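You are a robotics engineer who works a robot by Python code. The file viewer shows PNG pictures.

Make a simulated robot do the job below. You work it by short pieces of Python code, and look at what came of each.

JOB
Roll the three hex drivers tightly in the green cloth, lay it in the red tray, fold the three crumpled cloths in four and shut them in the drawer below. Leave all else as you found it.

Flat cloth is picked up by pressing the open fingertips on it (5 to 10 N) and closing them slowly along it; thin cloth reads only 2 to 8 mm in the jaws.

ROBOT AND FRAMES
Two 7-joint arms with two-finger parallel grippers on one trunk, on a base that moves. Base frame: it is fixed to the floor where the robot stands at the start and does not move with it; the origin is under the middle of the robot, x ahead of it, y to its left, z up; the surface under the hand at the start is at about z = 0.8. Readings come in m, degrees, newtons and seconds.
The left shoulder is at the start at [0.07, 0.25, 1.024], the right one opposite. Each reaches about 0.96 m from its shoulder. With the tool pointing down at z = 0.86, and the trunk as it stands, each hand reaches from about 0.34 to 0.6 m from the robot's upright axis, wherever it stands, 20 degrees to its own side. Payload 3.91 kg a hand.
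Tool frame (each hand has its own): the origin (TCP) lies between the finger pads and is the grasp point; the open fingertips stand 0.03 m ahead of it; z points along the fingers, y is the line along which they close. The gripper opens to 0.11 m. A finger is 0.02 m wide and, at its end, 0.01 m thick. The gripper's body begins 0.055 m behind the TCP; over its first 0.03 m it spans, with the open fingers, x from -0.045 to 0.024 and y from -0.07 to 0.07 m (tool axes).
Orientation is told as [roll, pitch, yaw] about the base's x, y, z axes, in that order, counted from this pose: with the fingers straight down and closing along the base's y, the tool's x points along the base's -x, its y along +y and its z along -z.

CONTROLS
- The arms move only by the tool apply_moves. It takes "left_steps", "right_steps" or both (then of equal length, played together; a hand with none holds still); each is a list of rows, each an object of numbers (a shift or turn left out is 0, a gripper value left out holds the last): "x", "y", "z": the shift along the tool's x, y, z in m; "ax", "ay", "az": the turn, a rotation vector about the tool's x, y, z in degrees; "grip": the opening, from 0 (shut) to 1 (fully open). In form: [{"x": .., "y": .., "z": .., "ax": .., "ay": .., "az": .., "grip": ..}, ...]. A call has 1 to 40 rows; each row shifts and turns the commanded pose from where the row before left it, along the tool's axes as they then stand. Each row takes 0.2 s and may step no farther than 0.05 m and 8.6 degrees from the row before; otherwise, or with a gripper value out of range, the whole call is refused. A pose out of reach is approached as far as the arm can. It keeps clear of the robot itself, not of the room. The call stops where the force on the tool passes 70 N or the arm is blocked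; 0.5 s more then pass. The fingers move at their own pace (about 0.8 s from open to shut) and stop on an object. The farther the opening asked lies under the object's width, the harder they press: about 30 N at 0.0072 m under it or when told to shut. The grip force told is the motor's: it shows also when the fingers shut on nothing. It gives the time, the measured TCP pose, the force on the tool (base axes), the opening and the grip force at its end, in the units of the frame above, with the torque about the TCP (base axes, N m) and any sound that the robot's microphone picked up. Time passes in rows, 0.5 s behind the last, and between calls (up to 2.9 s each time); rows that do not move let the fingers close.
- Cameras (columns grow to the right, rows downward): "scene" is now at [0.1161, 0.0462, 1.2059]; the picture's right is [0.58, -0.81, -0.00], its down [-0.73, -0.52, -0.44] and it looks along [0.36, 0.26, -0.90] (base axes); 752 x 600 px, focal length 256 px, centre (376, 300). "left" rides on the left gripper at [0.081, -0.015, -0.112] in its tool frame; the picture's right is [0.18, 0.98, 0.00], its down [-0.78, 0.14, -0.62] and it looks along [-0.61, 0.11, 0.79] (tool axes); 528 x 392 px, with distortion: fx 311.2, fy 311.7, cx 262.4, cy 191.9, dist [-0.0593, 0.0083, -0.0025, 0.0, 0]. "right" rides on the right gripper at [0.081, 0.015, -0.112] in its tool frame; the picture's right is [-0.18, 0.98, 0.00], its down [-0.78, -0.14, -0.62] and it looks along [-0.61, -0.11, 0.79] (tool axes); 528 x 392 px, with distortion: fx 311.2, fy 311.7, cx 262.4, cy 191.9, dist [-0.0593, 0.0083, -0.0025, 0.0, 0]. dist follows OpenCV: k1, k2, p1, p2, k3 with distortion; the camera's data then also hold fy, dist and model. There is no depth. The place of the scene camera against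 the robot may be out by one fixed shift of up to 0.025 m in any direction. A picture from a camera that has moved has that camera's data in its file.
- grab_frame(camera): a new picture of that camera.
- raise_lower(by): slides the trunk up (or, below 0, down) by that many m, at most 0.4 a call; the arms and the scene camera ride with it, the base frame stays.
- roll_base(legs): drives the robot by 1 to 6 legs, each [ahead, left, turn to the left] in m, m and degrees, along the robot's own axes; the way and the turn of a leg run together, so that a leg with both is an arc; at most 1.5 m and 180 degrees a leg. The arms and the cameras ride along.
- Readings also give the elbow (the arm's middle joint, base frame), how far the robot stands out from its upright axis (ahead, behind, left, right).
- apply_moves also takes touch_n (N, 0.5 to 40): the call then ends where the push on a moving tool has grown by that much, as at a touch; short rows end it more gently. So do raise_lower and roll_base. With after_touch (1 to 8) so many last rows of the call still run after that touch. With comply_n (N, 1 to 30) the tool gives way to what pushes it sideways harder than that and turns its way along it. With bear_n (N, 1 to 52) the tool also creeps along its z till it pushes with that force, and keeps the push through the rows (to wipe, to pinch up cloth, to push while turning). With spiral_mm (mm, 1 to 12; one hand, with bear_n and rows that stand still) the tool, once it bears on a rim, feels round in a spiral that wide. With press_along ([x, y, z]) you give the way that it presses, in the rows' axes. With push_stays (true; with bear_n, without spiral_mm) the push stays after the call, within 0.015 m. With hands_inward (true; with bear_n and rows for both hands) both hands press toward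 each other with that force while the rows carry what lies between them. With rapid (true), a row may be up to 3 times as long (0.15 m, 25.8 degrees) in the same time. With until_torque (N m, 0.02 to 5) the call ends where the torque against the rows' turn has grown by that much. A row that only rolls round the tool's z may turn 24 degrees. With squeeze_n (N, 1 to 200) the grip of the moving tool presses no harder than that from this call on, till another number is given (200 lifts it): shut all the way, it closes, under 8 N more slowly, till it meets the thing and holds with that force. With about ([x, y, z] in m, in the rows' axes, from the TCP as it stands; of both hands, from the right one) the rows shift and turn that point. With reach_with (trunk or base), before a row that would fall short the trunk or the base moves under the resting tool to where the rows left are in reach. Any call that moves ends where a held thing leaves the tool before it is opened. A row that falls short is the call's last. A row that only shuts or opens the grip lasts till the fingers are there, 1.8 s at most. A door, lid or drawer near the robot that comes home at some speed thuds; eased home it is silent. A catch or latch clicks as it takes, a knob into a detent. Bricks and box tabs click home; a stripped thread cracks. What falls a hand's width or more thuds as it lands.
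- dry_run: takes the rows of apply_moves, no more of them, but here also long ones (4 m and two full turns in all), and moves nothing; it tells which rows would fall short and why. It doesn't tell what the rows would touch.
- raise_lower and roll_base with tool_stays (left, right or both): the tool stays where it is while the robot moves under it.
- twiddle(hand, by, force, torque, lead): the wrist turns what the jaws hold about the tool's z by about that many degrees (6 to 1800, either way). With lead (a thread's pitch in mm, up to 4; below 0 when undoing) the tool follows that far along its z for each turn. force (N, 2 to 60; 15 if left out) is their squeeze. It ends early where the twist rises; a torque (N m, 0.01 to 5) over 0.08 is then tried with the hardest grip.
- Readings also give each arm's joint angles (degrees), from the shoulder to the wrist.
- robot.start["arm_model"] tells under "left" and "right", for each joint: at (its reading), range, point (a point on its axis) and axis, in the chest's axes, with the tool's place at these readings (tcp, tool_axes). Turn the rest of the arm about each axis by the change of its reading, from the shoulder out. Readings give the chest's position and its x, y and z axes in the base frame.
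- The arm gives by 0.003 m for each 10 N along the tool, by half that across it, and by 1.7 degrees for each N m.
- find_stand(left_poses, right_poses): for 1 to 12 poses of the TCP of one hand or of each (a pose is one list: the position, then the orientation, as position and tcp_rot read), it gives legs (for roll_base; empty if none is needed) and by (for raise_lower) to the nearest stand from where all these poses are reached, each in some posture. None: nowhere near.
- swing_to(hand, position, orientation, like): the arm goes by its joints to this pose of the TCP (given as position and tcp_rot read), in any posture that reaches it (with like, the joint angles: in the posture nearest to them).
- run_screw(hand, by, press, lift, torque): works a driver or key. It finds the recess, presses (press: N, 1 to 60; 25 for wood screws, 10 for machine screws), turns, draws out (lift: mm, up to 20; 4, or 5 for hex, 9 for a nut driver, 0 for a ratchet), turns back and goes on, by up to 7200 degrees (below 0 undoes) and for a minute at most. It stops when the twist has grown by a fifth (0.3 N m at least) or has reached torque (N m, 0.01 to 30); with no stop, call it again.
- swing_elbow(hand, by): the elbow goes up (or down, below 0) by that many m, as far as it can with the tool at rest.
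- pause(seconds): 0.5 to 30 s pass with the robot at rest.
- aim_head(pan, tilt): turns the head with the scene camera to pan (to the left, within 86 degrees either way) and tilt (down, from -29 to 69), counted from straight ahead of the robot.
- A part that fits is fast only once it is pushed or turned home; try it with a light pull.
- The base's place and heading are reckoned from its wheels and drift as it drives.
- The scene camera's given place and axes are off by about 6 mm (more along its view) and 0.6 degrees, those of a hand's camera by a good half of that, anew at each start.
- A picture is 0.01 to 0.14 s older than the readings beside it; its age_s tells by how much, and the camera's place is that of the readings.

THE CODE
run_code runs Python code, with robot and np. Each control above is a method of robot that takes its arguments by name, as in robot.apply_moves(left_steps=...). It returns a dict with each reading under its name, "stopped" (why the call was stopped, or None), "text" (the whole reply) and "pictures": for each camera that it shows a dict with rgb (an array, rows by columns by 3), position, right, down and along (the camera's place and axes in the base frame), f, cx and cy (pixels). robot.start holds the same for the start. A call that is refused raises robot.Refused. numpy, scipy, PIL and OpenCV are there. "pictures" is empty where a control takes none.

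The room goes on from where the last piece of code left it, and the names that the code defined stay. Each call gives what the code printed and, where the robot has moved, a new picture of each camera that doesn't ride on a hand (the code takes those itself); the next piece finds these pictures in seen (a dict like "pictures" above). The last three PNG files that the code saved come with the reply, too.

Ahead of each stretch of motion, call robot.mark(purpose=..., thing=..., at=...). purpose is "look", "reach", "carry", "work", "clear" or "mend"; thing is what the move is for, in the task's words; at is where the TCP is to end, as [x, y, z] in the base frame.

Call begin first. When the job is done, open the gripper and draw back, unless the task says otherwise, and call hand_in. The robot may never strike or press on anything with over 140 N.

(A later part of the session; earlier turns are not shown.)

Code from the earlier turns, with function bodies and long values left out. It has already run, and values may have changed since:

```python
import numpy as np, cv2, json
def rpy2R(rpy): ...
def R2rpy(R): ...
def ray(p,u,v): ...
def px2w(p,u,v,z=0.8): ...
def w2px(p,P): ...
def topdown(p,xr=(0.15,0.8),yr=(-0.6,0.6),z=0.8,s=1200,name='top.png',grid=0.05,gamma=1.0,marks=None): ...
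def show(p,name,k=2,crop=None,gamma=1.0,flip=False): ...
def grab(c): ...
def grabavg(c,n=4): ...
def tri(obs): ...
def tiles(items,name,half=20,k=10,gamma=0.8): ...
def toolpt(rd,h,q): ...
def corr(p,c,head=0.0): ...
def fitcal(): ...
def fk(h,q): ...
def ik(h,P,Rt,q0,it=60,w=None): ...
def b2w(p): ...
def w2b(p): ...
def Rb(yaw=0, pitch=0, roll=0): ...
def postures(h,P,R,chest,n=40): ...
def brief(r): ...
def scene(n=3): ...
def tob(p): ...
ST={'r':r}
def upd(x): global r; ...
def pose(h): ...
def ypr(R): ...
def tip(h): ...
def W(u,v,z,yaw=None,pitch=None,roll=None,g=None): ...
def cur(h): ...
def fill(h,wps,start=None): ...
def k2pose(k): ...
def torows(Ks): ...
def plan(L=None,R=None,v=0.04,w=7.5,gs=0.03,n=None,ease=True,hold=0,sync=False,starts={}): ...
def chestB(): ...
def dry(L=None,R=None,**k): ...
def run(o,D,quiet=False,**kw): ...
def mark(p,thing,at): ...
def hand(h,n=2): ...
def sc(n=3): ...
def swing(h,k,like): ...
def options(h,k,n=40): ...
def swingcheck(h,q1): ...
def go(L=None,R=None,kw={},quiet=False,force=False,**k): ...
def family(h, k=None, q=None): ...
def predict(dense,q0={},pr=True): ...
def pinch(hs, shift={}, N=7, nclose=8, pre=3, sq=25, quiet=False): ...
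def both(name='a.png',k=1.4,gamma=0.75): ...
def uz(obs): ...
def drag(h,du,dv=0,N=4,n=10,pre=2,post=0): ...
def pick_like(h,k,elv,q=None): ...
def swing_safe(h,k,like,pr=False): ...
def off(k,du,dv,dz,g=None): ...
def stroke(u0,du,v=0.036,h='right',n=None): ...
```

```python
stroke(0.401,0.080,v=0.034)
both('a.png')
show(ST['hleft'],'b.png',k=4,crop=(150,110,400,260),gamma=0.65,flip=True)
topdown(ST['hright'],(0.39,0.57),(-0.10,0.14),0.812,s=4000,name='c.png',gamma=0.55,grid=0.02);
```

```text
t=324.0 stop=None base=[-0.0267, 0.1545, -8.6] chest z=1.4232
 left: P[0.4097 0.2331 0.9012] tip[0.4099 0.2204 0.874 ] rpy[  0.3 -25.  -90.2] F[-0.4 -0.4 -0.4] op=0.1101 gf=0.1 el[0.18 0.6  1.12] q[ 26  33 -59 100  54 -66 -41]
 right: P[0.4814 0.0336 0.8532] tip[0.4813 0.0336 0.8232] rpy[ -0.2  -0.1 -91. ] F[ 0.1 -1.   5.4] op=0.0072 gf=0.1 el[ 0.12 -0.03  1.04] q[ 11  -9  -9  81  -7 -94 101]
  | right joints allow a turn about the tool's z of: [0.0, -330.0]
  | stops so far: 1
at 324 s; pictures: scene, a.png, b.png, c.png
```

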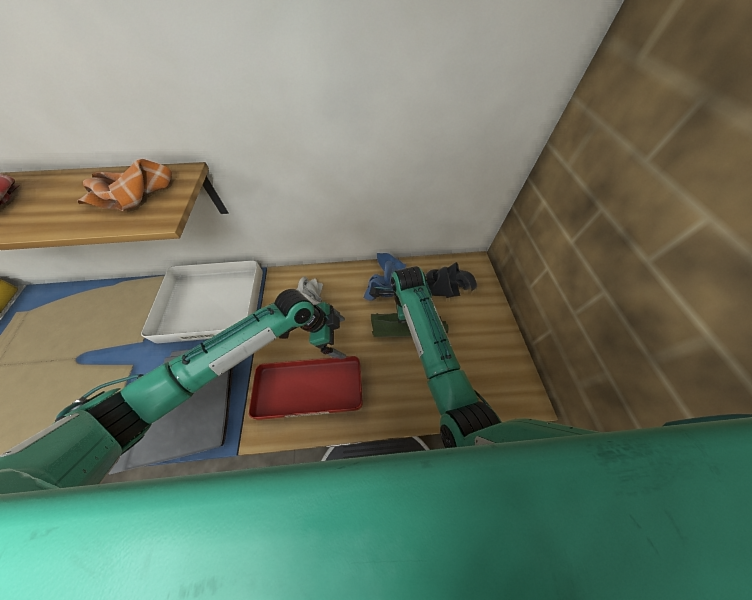

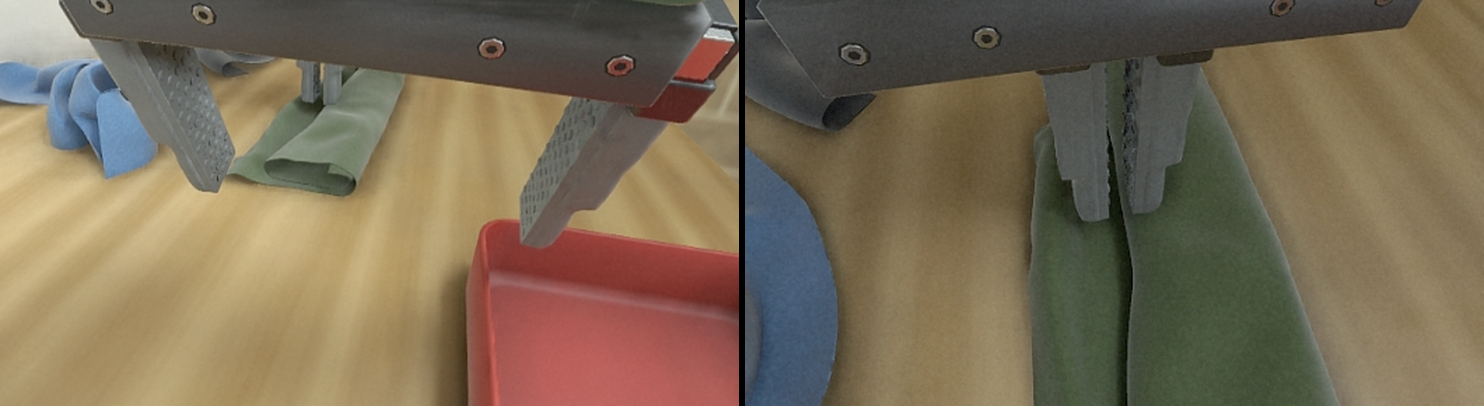

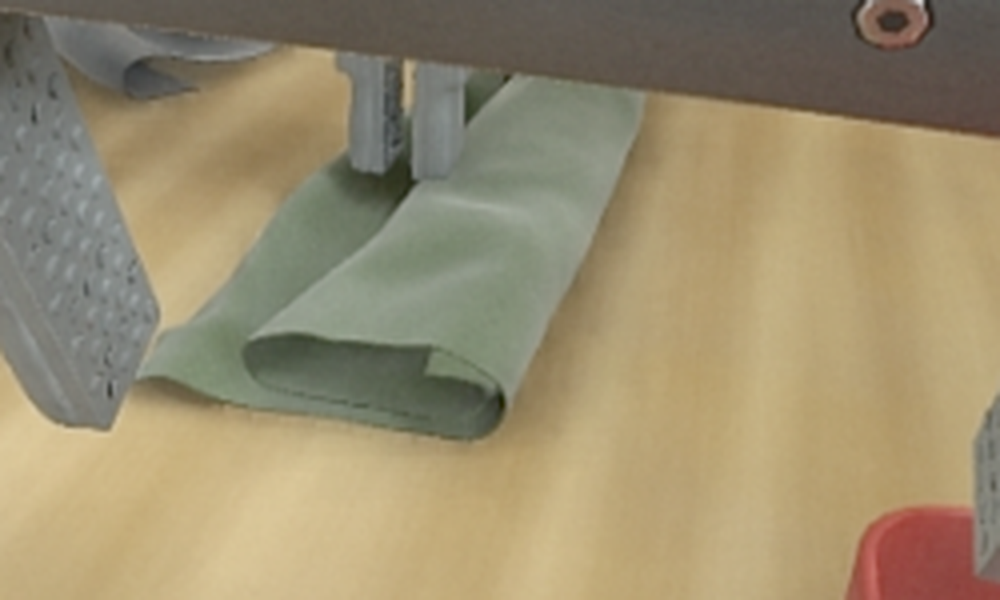

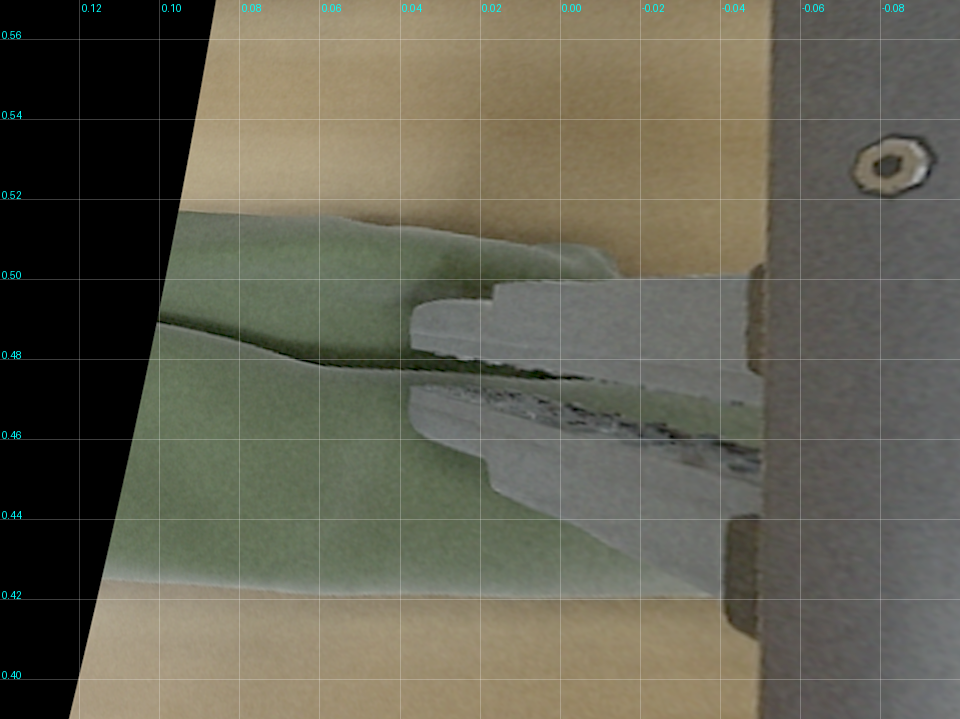

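```python
stroke(0.434,0.072,v=0.034)
stroke(0.465,0.066,v=0.034)
both('a.png')
show(ST['hleft'],'b.png',k=4,crop=(200,110,450,260),gamma=0.65,flip=True)
topdown(ST['hright'],(0.42,0.60),(-0.10,0.14),0.812,s=4000,name='c.png',gamma=0.55,grid=0.02);
```

```text
t=328.3 stop=None base=[-0.0267, 0.1545, -8.6] chest z=1.4232
 left: P[0.4096 0.2332 0.9013] tip[0.4097 0.2205 0.8741] rpy[  0.3 -25.  -90.2] F[-0.2 -0.1 -0.1] op=0.1101 gf=0.1 el[0.18 0.6  1.12] q[ 26  33 -59 100  54 -66 -40]
 right: P[0.5055 0.0342 0.854 ] tip[0.5054 0.0342 0.824 ] rpy[ -0.1   0.  -90.9] F[-0.  -0.4  3.9] op=0.0072 gf=0.3 el[ 0.14 -0.03  1.05] q[ 15 -10  -8  77  -8 -93 100]
  | right joints allow a turn about the tool's z of: [0.0, -320.0]
  | stops so far: 1
t=332.2 stop=None base=[-0.0267, 0.1545, -8.6] chest z=1.4227
 left: P[0.4098 0.2331 0.9012] tip[0.41   0.2205 0.874 ] rpy[  0.3 -25.  -90.2] F[-0.2 -0.1 -0.2] op=0.1101 gf=0.0 el[0.18 0.6  1.12] q[ 26  33 -59 100  54 -66 -40]
 right: P[0.5315 0.0328 0.8543] tip[0.5314 0.0328 0.8243] rpy[ -0.1  -0.1 -91. ] F[-0.  -1.1  4.3] op=0.0072 gf=0.0 el[ 0.16 -0.03  1.06] q[ 19 -10  -7  72  -7 -91 100]
  | right joints allow a turn about the tool's z of: [0.0, -320.0]
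  | stops so far: 1
at 332 s; pictures: scene, a.png, b.png, c.png
```

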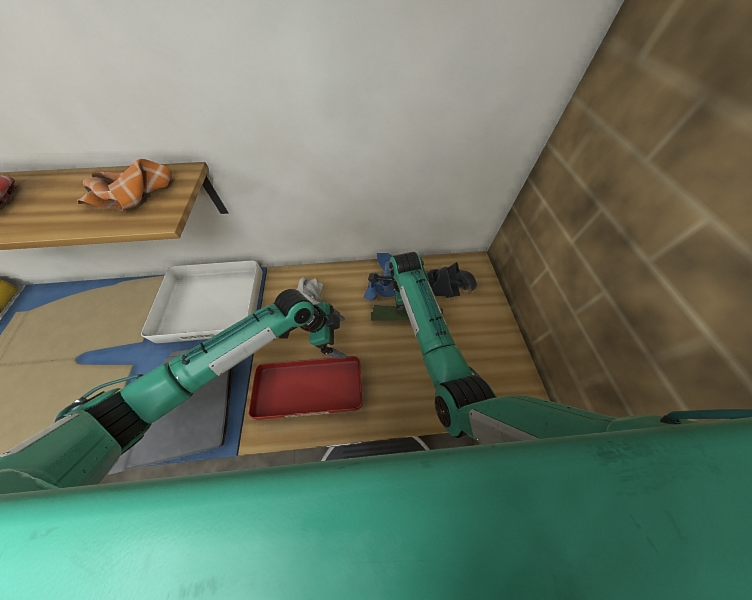

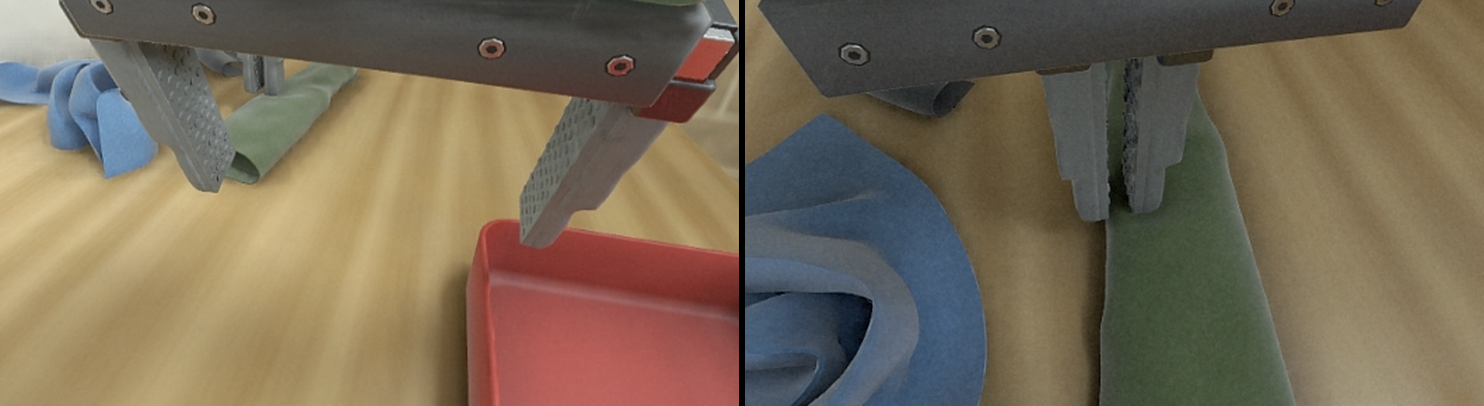

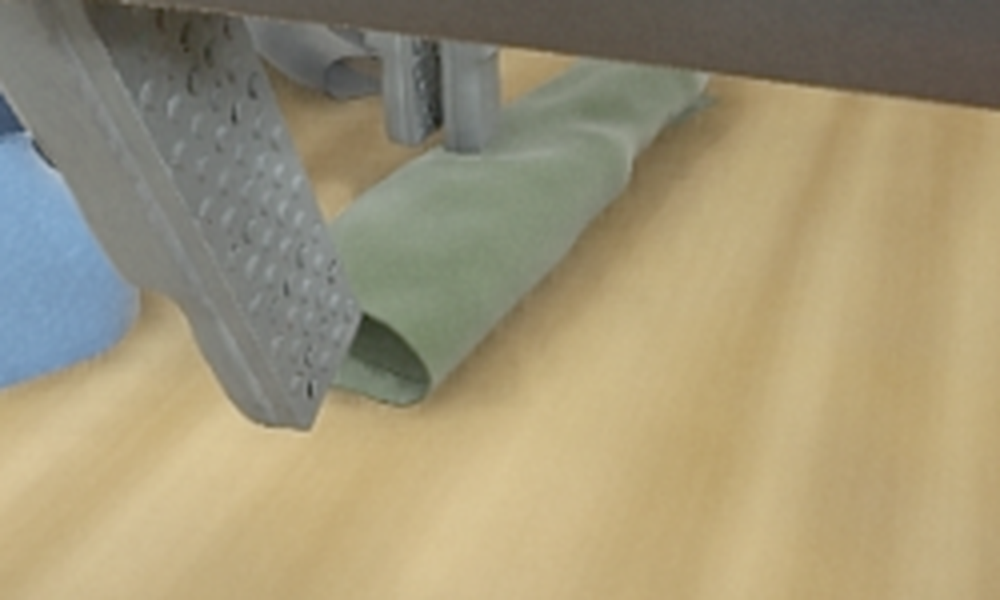

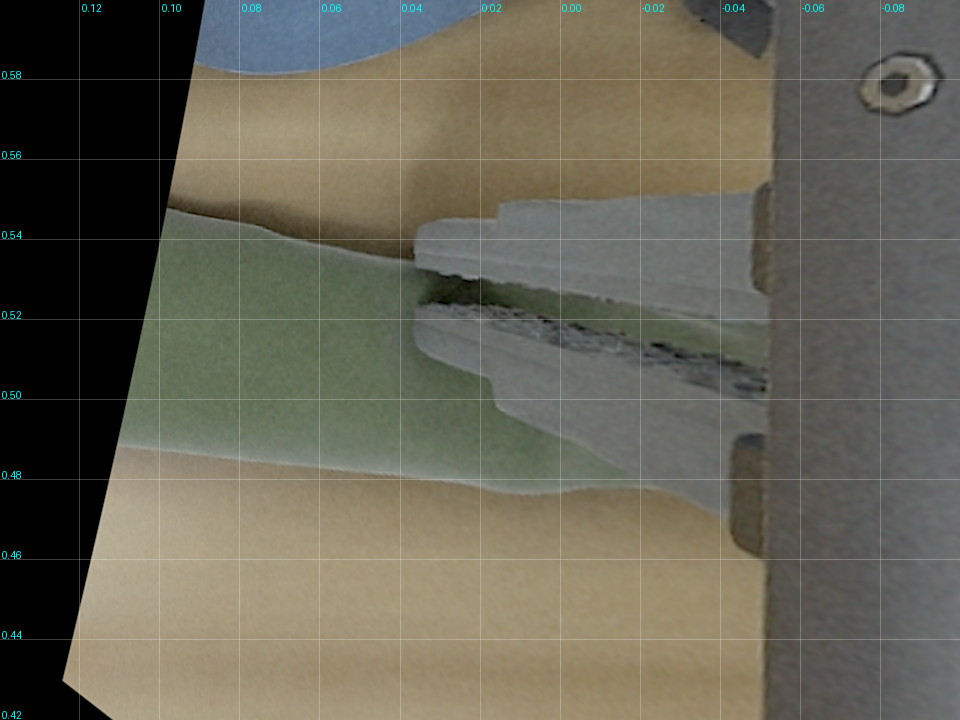

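```python
mark('reach','the green roll',[0.509,0.038,0.88])
R_=[W(0.525,0.01,0.875,-85,0,0,0.02),W(0.48,-0.08,0.94,-50,-8,0,0.04),W(0.43,-0.15,0.98,-20,-15,0,0.05),W(0.41,-0.16,0.99,0,-18,0,0.05)]
L_=[W(0.412,0.22,0.878,-90,0,-25,0.11),W(0.44,0.18,0.885,-92,0,-18,0.095),W(0.49,0.09,0.88,-95,0,-7,0.08),W(0.509,0.04,0.85,-97,0,0,0.072)]
o,D=dry(L=L_,R=R_,sync=True)
```

```text
15 rows: every row is in reach
 model left err 0.0002 elbow v 0.34 0.6 zmin 1.11 j6 82 end [0.3  0.34 1.15] [ 45.  -6. -72.  55.  41. -80. -39.]
 model right err 0.0001 elbow v -0.31 -0.03 zmin 1.04 j6 105 end [ 0.02 -0.31  1.08] [ -2.  32. -10. 124.  25. -95.  25.]
 GUARD ['right elbow at wall']
  shelf distance 0.226
at 332 s; pictures: scene
```

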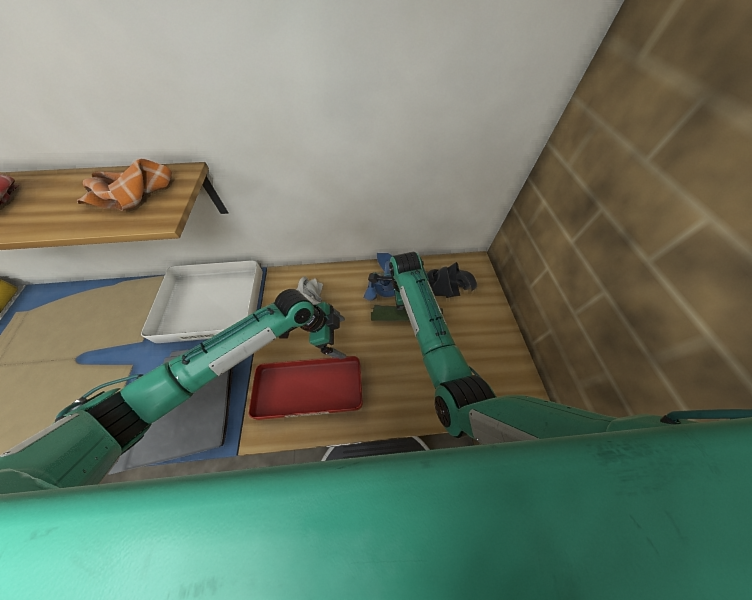

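```python
R_=[W(0.525,0.01,0.87,-88,-2,0,0.02),W(0.48,-0.07,0.92,-75,-10,0,0.04),W(0.42,-0.13,0.95,-62,-18,0,0.05),W(0.39,-0.14,0.955,-55,-22,0,0.05)]
o,D=plan(L=L_,R=R_,sync=True); predict(D)
for a,b in zip(D['left'],D['right']): print(np.round(a[:3],3),np.round(b[:4],3), round(np.linalg.norm(a[:2]-b[:2]),3))
```

```text
model left err 0.0 elbow v 0.34 0.6 zmin 1.11 j6 82 end [0.3  0.34 1.15] [ 45.  -6. -72.  55.  41. -80. -39.]
 model right err 0.0 elbow v -0.2 -0.03 zmin 1.03 j6 100 end [-0.04 -0.2   1.04] [-11.  14.  -2. 125.  11. -90.  65.]
  shelf distance 0.227
[0.41  0.22  0.874] [ 5.31e-01  3.30e-02  8.24e-01 -9.10e+01] 0.224
[0.41  0.22  0.875] [ 5.3000e-01  2.7000e-02  8.4000e-01 -9.0305e+01] 0.228
[0.412 0.22  0.878] [ 5.2600e-01  1.2000e-02  8.6700e-01 -8.8333e+01] 0.237
[0.417 0.214 0.881] [ 5.1500e-01 -1.4000e-02  8.9000e-01 -8.4465e+01] 0.247
[0.429 0.197 0.884] [ 4.9600e-01 -4.6000e-02  9.0800e-01 -7.9228e+01] 0.252
[0.443 0.176 0.885] [  0.476  -0.075   0.923 -74.123] 0.253
[0.461 0.146 0.884] [  0.455  -0.101   0.936 -69.313] 0.247
[0.481 0.109 0.882] [  0.432  -0.123   0.946 -64.577] 0.237
[0.496 0.076 0.876] [  0.412  -0.134   0.952 -60.077] 0.227
[0.505 0.052 0.86 ] [  0.397  -0.139   0.955 -56.66 ] 0.22
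[0.509 0.04  0.85 ] [  0.39   -0.14    0.955 -55.   ] 0.216
at 332 s; pictures: none, as the robot has not moved
```

```python
go(L=L_,R=R_,sync=True)
both('a.png')
topdown(ST['hleft'],(0.42,0.60),(-0.14,0.16),0.812,s=3300,name='c.png',gamma=0.6,grid=0.02);
p=sc(); topdown(p,(0.15,0.62),(-0.2,0.55),0.812,s=1400,name='b.png',gamma=0.7);
```

```text
t=335.2 stop=None base=[-0.0267, 0.1545, -8.6] chest z=1.423
 left: P[0.5083 0.0383 0.8791] tip[0.5084 0.0383 0.8491] rpy[  0.1   0.1 -97.3] F[-0.3 -0.5 -0.5] op=0.0735 gf=0.1 el[0.3  0.34 1.15] q[ 45  -6 -72  56  41 -80 -39]
 right: P[ 0.3776 -0.1407  0.9809] tip[ 0.3889 -0.1407  0.9531] rpy[ 18.3 -12.4 -57.1] F[ 0.9 -0.5 -0.2] op=0.0492 gf=0.1 el[-0.04 -0.2   1.04] q[-12  15  -2 125  11 -90  65]
  | left joints allow a turn about the tool's z of: [140.0, -130.0]
  | right joints allow a turn about the tool's z of: [60.0, -300.0]
  | stops so far: 1
at 335 s; pictures: scene, a.png, c.png, b.png
```

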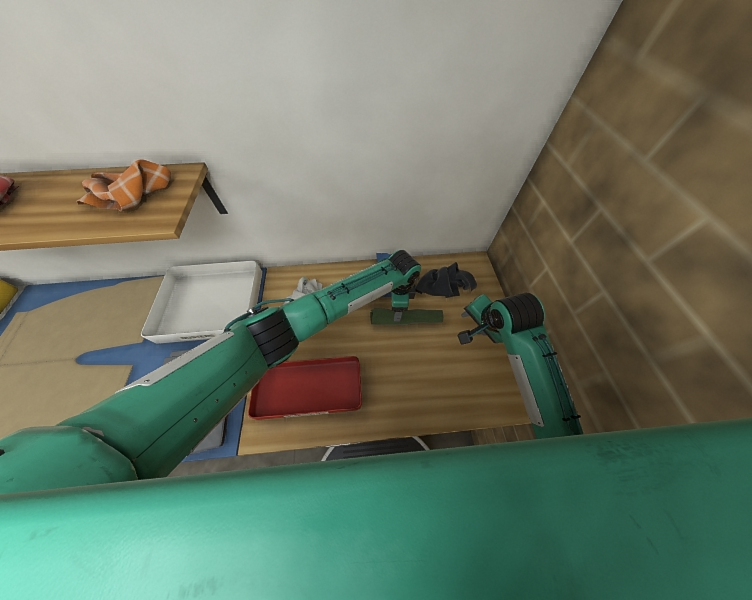

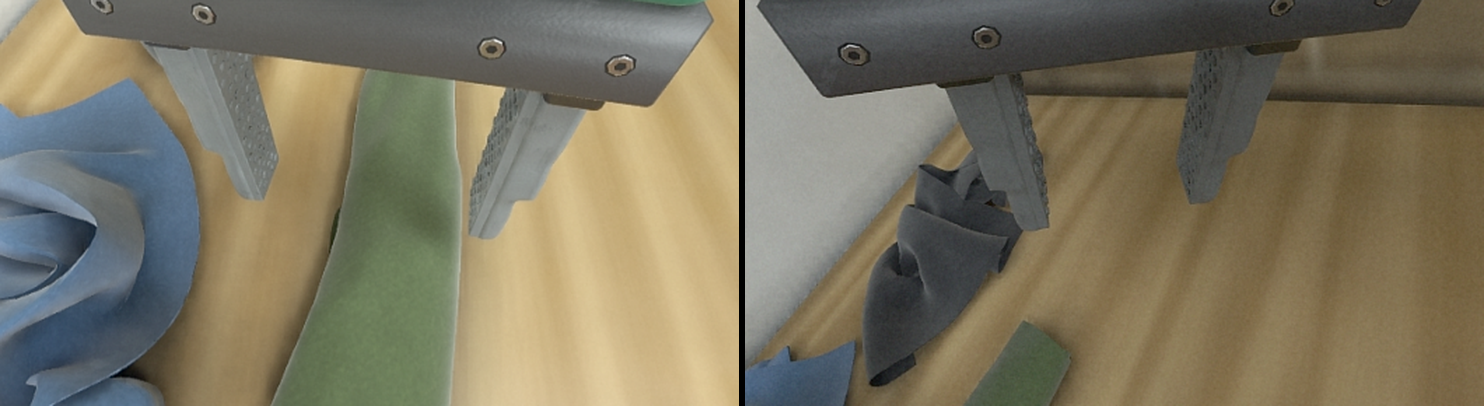

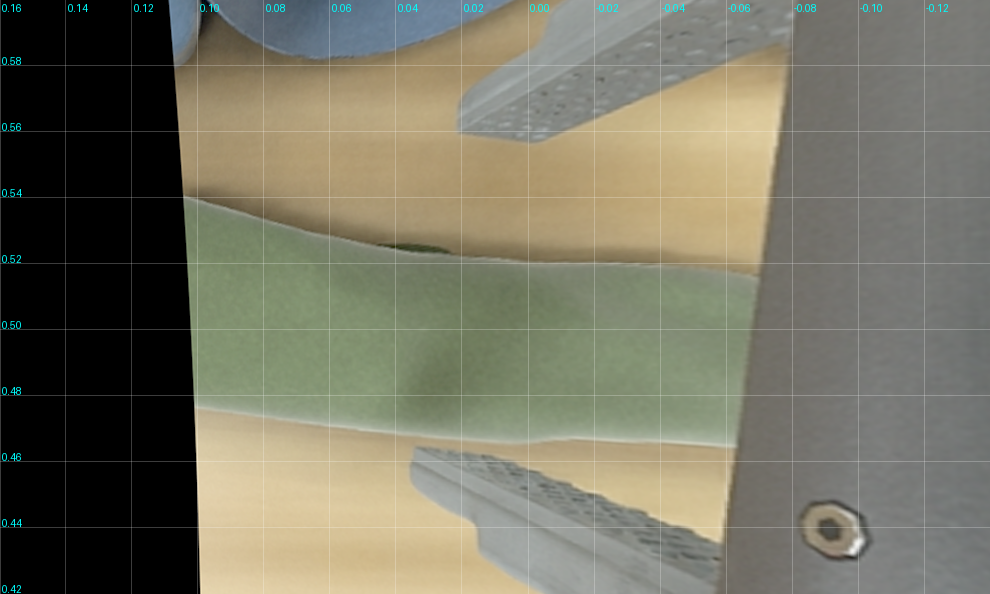

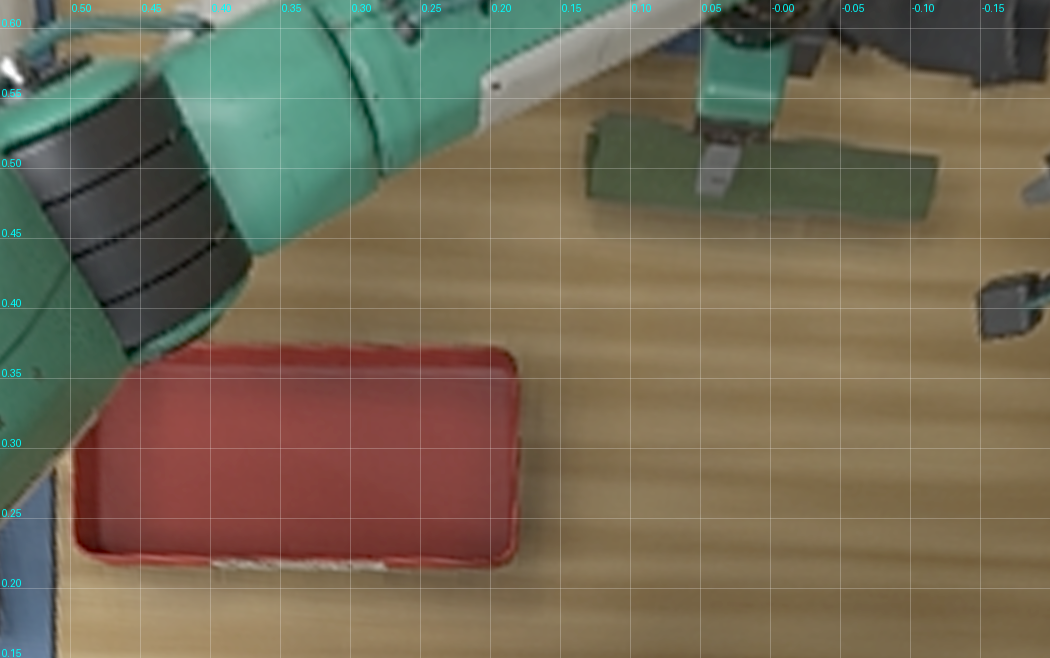

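```python
go(L=[W(0.499,0.038,0.832,-96,0,0,0.070),W(0.4965,0.038,0.8035,-96,0,0,0.068)],v=0.015,quiet=True)
go(L=[W(0.4965,0.038,0.8030,g=0.045),W(0.4965,0.038,0.8030,g=0.0)],n=6,ease=False,hold=3,kw=dict(squeeze_n=25))
both('a.png')
show(ST['hleft'],'b.png',k=2,gamma=0.7,flip=True)
```

```text
t=339.5 stop=None base=[-0.0267, 0.1545, -8.6] chest z=1.423
 left: P[0.4968 0.0384 0.8334] tip[0.4966 0.0385 0.8034] rpy[ -0.4   0.2 -96. ] F[-0.1 -0.4  0.4] op=0.0429 gf=23.7 el[0.29 0.33 1.14] q[ 42  -8 -73  49  39 -75 -40]
 right: P[ 0.3776 -0.1399  0.9808] tip[ 0.3888 -0.1399  0.953 ] rpy[ 18.3 -12.4 -57.1] F[ 0.8 -0.5 -0.2] op=0.0492 gf=0.1 el[-0.04 -0.2   1.04] q[-12  15  -2 125  11 -90  65]
  | left joints allow a turn about the tool's z of: [140.0, -120.0]
  | stops so far: 1
at 340 s; pictures: scene, a.png, b.png
```

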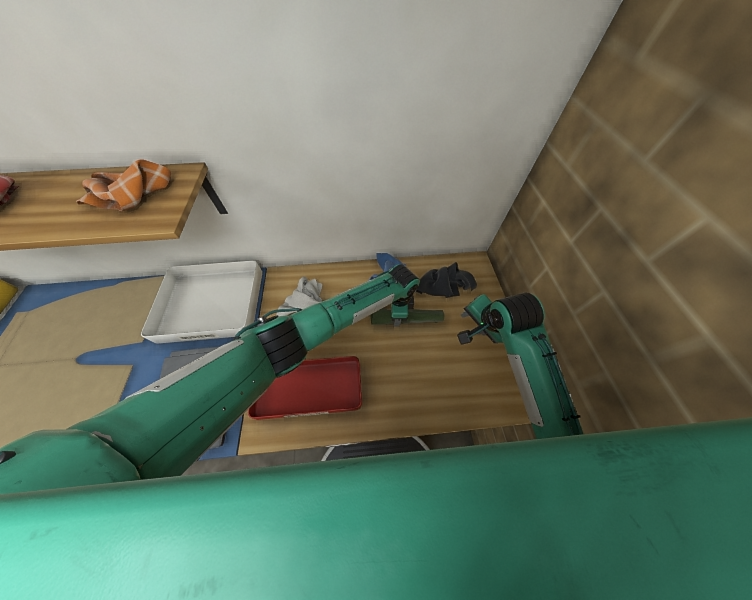

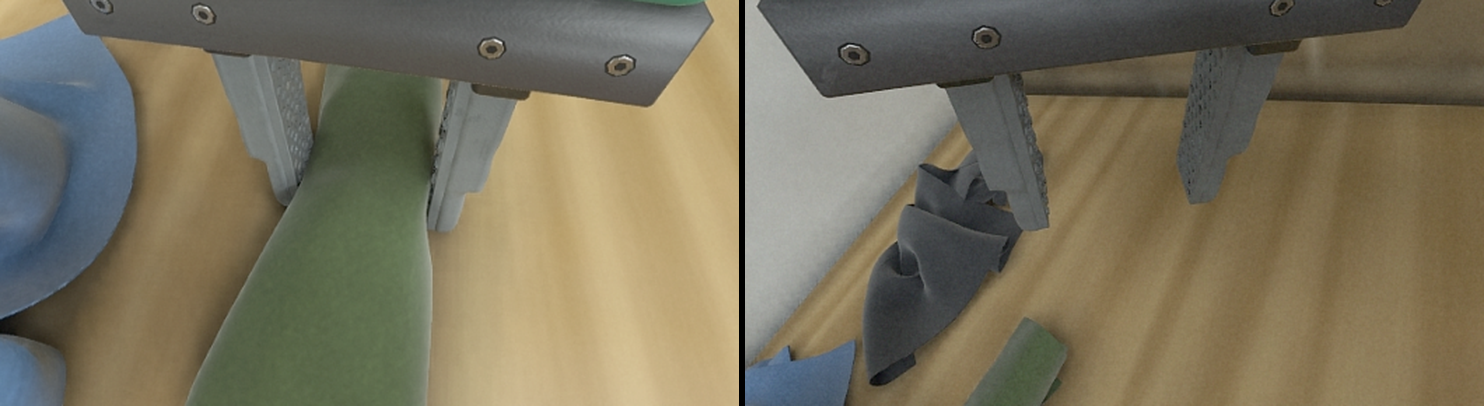

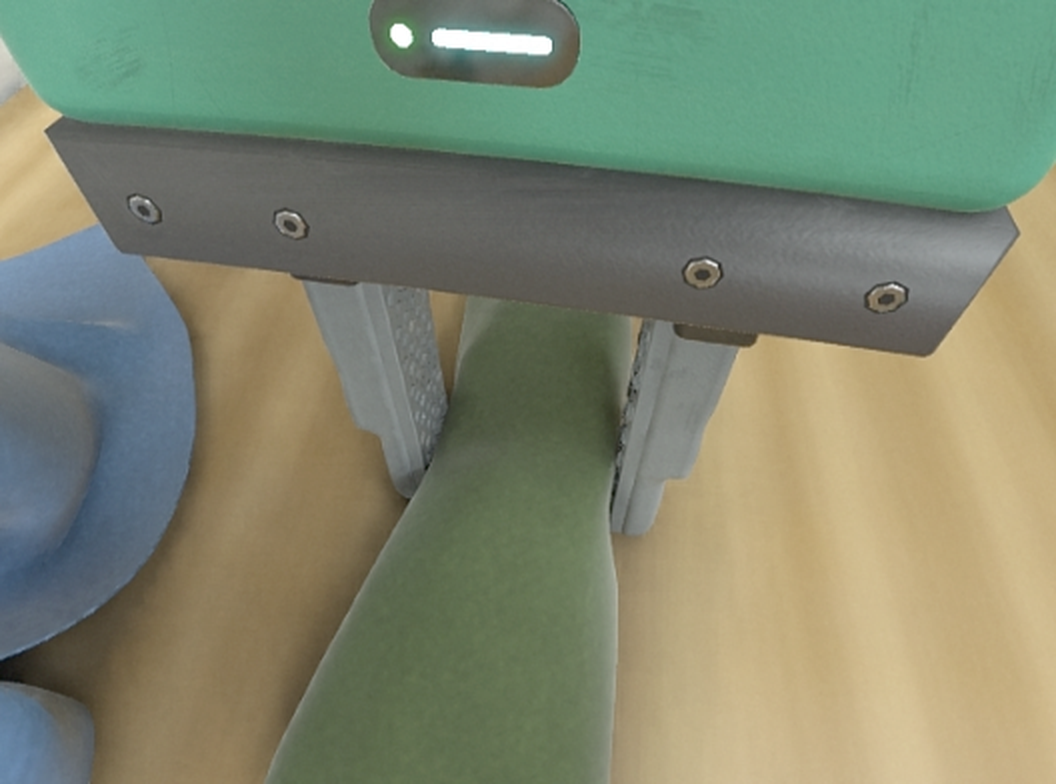

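```python
mark('carry','the green roll',[0.287,0.36,0.84])
go(L=[W(0.4965,0.038,0.838)],v=0.008,hold=3)
both('a.png')
show(ST['hright'],'b.png',k=2,gamma=0.6,flip=True)
```

```text
t=341.4 stop=None base=[-0.0267, 0.1545, -8.6] chest z=1.423
 left: P[0.4969 0.0385 0.8672] tip[0.4967 0.0384 0.8372] rpy[ -0.4  -0.2 -96. ] F[-0.1 -0.2 -1.7] op=0.0228 gf=23.2 el[0.29 0.34 1.14] q[ 43  -6 -72  56  40 -80 -38]
 right: P[ 0.3777 -0.14    0.9809] tip[ 0.389  -0.14    0.9531] rpy[ 18.3 -12.4 -57.1] F[ 0.9 -0.4 -0.2] op=0.0492 gf=0.0 el[-0.04 -0.2   1.04] q[-12  15  -2 125  11 -90  65]
  | left joints allow a turn about the tool's z of: [140.0, -130.0]
  | stops so far: 1
at 341 s; pictures: scene, a.png, b.png
```

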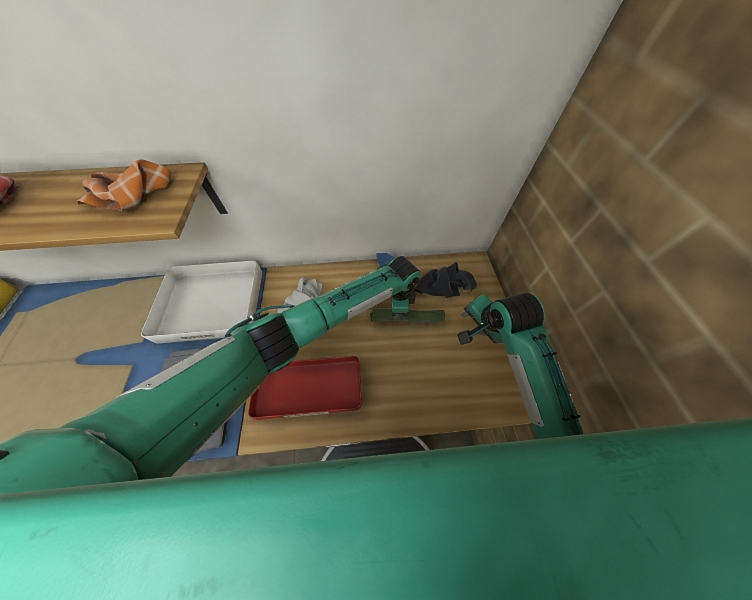

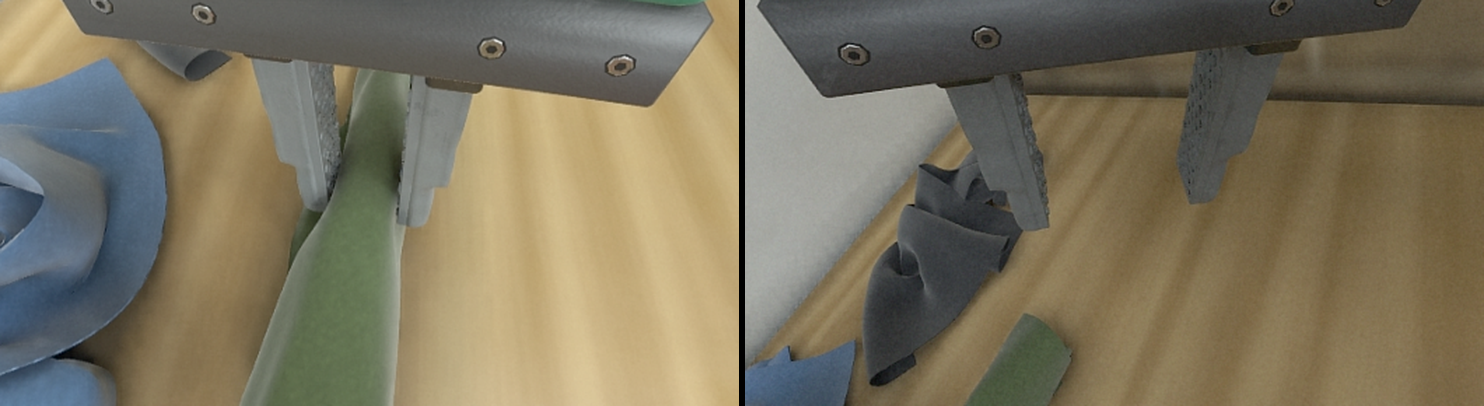

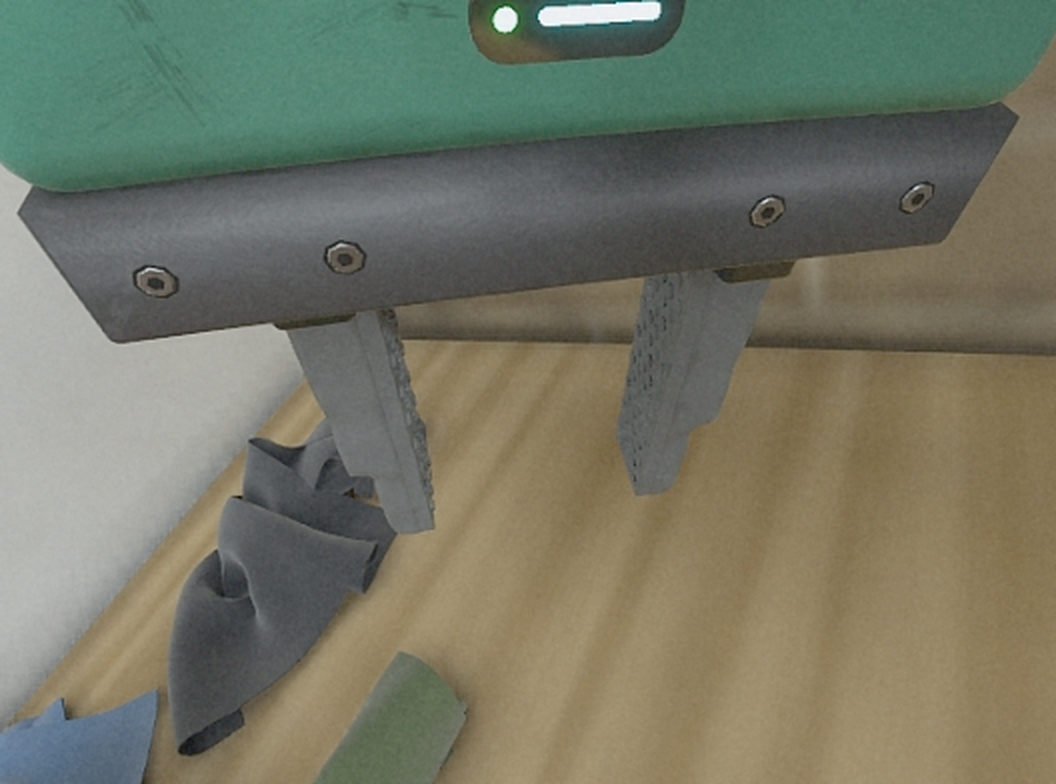

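```python
go(L=[W(0.49,0.042,0.88),W(0.44,0.075,0.925,-96,0,0)],v=0.018,hold=2)
both('a.png')
p=sc(); show(p,'b.png',k=5,crop=(320,270,500,400),gamma=0.6)
show(ST['hright'],'c.png',k=2,gamma=0.6,flip=True)
```

```text
t=344.0 stop=None base=[-0.0267, 0.1545, -8.6] chest z=1.4237
 left: P[0.4384 0.0748 0.9552] tip[0.4386 0.0748 0.9252] rpy[  0.3   0.1 -96. ] F[-0.4 -0.4 -1.9] op=0.0228 gf=23.2 el[0.29 0.42 1.13] q[ 42   5 -71  85  41 -94 -27]
 right: P[ 0.3778 -0.1398  0.9809] tip[ 0.389  -0.1399  0.9531] rpy[ 18.3 -12.4 -57.1] F[ 0.9 -0.3 -0.2] op=0.0492 gf=0.0 el[-0.04 -0.2   1.04] q[-12  15  -2 125  11 -90  65]
  | left joints allow a turn about the tool's z of: [160.0, -140.0]
  | stops so far: 1
at 344 s; pictures: scene, a.png, b.png, c.png
```

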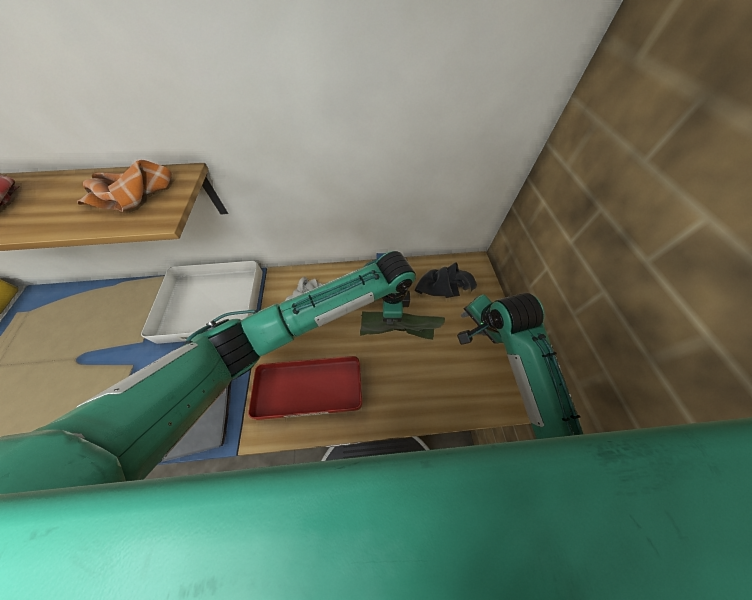

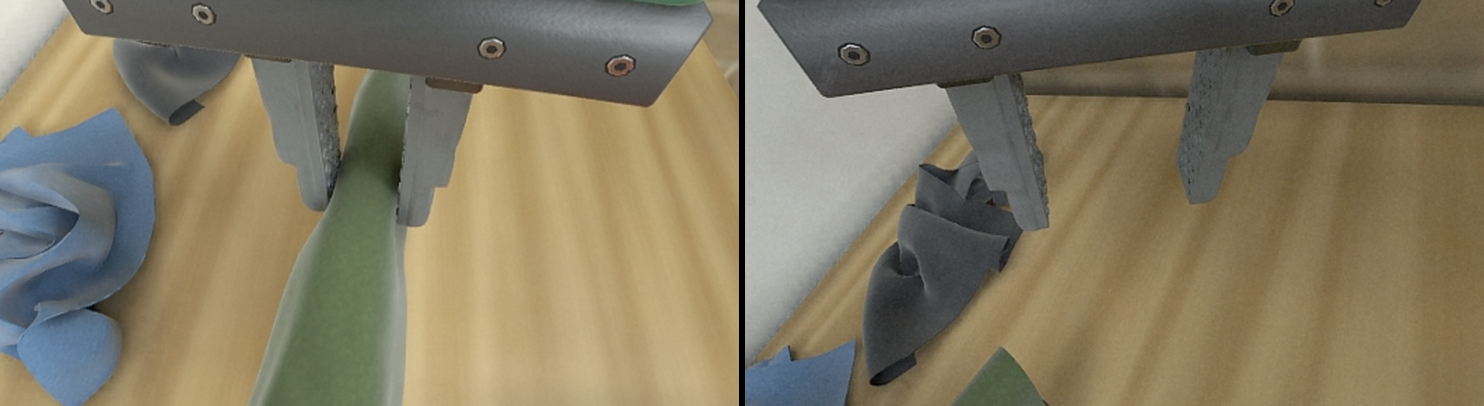

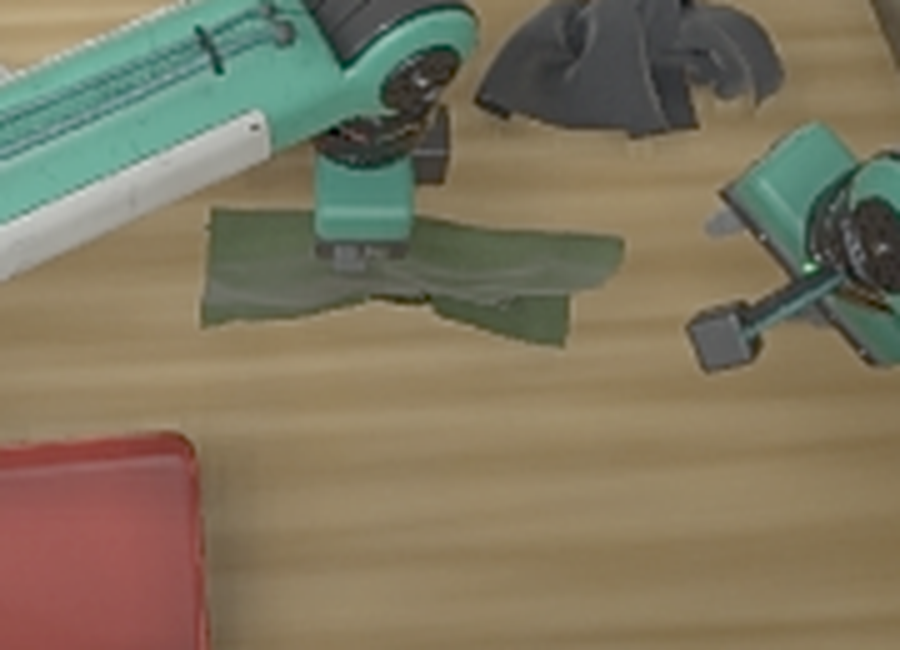

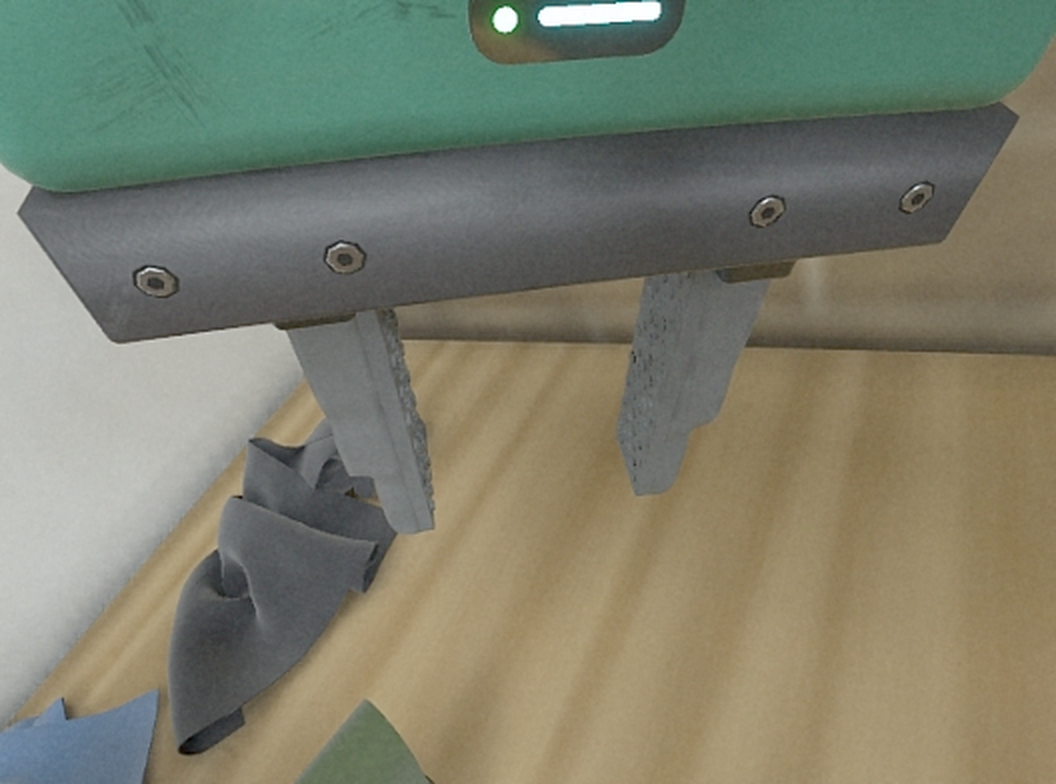

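```python
def px2u(p,x,y,u):
    a=px2w(p,x,y,0.8); c=np.array(p['position']); t=(u-c[0])/(a[0]-c[0]); return c+t*(a-c)
p=sc()
for nm,x,y in [('Ltail',360.6,335.4),('Rtail',433,339.2),('mid',400,330),('Ltop',362,312),('Rtop',444.6,318),('Rbot',440,327)]:
    print(nm,[np.round(px2u(p,x,y,u),3) for u in (0.42,0.435,0.45)])
pr=hand('right',2)
print(tri([(p,444.6,318),(pr,528-368/2,392-701/2)]))
print(p['position'])
```

```text
Ltail [array([0.42 , 0.168, 0.856]), array([0.435, 0.168, 0.822]), array([0.45 , 0.169, 0.788])]
Rtail [array([ 0.42 , -0.078,  0.769]), array([ 0.435, -0.088,  0.732]), array([ 0.45 , -0.099,  0.694])]
mid [array([0.42 , 0.045, 0.869]), array([0.435, 0.04 , 0.836]), array([0.45 , 0.036, 0.803])]
Ltop [array([0.42 , 0.157, 1.003]), array([0.435, 0.157, 0.976]), array([0.45 , 0.157, 0.949])]
Rtop [array([ 0.42 , -0.082,  0.925]), array([ 0.435, -0.092,  0.895]), array([ 0.45 , -0.103,  0.864])]
Rbot [array([ 0.42 , -0.081,  0.865]), array([ 0.435, -0.092,  0.832]), array([ 0.45 , -0.103,  0.799])]
(array([ 0.41712259, -0.0795776 ,  0.93107735]), [array([ 0., -0.]), array([-0. , -0.1])])
[0.09319468 0.15374072 1.58800812]
at 344 s; pictures: none, as the robot has not moved
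```

```python
go(L=[W(0.425,0.10,0.955,-95,0,0),W(0.365,0.27,0.962,-91,0,0),W(0.330,0.355,0.95,-88.5,0,0),W(0.327,0.361,0.91,-88.5,0,0)],v=0.025,hold=1)
p=sc(); show(p,'b.png',k=5,crop=(220,290,400,440),gamma=0.6)
show(hand('left'),'a.png',k=2,gamma=0.7,flip=True)
```

```text
t=348.8 stop=None base=[-0.0267, 0.1545, -8.6] chest z=1.424
 left: P[0.3263 0.3605 0.9411] tip[0.3263 0.3605 0.9111] rpy[  0.    0.  -88.5] F[ 0.  -0.3 -1.9] op=0.0228 gf=23.4 el[0.15 0.68 1.17] q[ 25  48 -64 119  42 -86 -25]
 right: P[ 0.378  -0.1388  0.9812] tip[ 0.3892 -0.1389  0.9534] rpy[ 18.2 -12.4 -57.1] F[ 0.9 -0.7 -0.5] op=0.0492 gf=0.1 el[-0.04 -0.2   1.04] q[-12  15  -2 125  11 -90  65]
  | left joints allow a turn about the tool's z of: [160.0, -260.0]
  | stops so far: 1
at 349 s; pictures: scene, b.png, a.png
```

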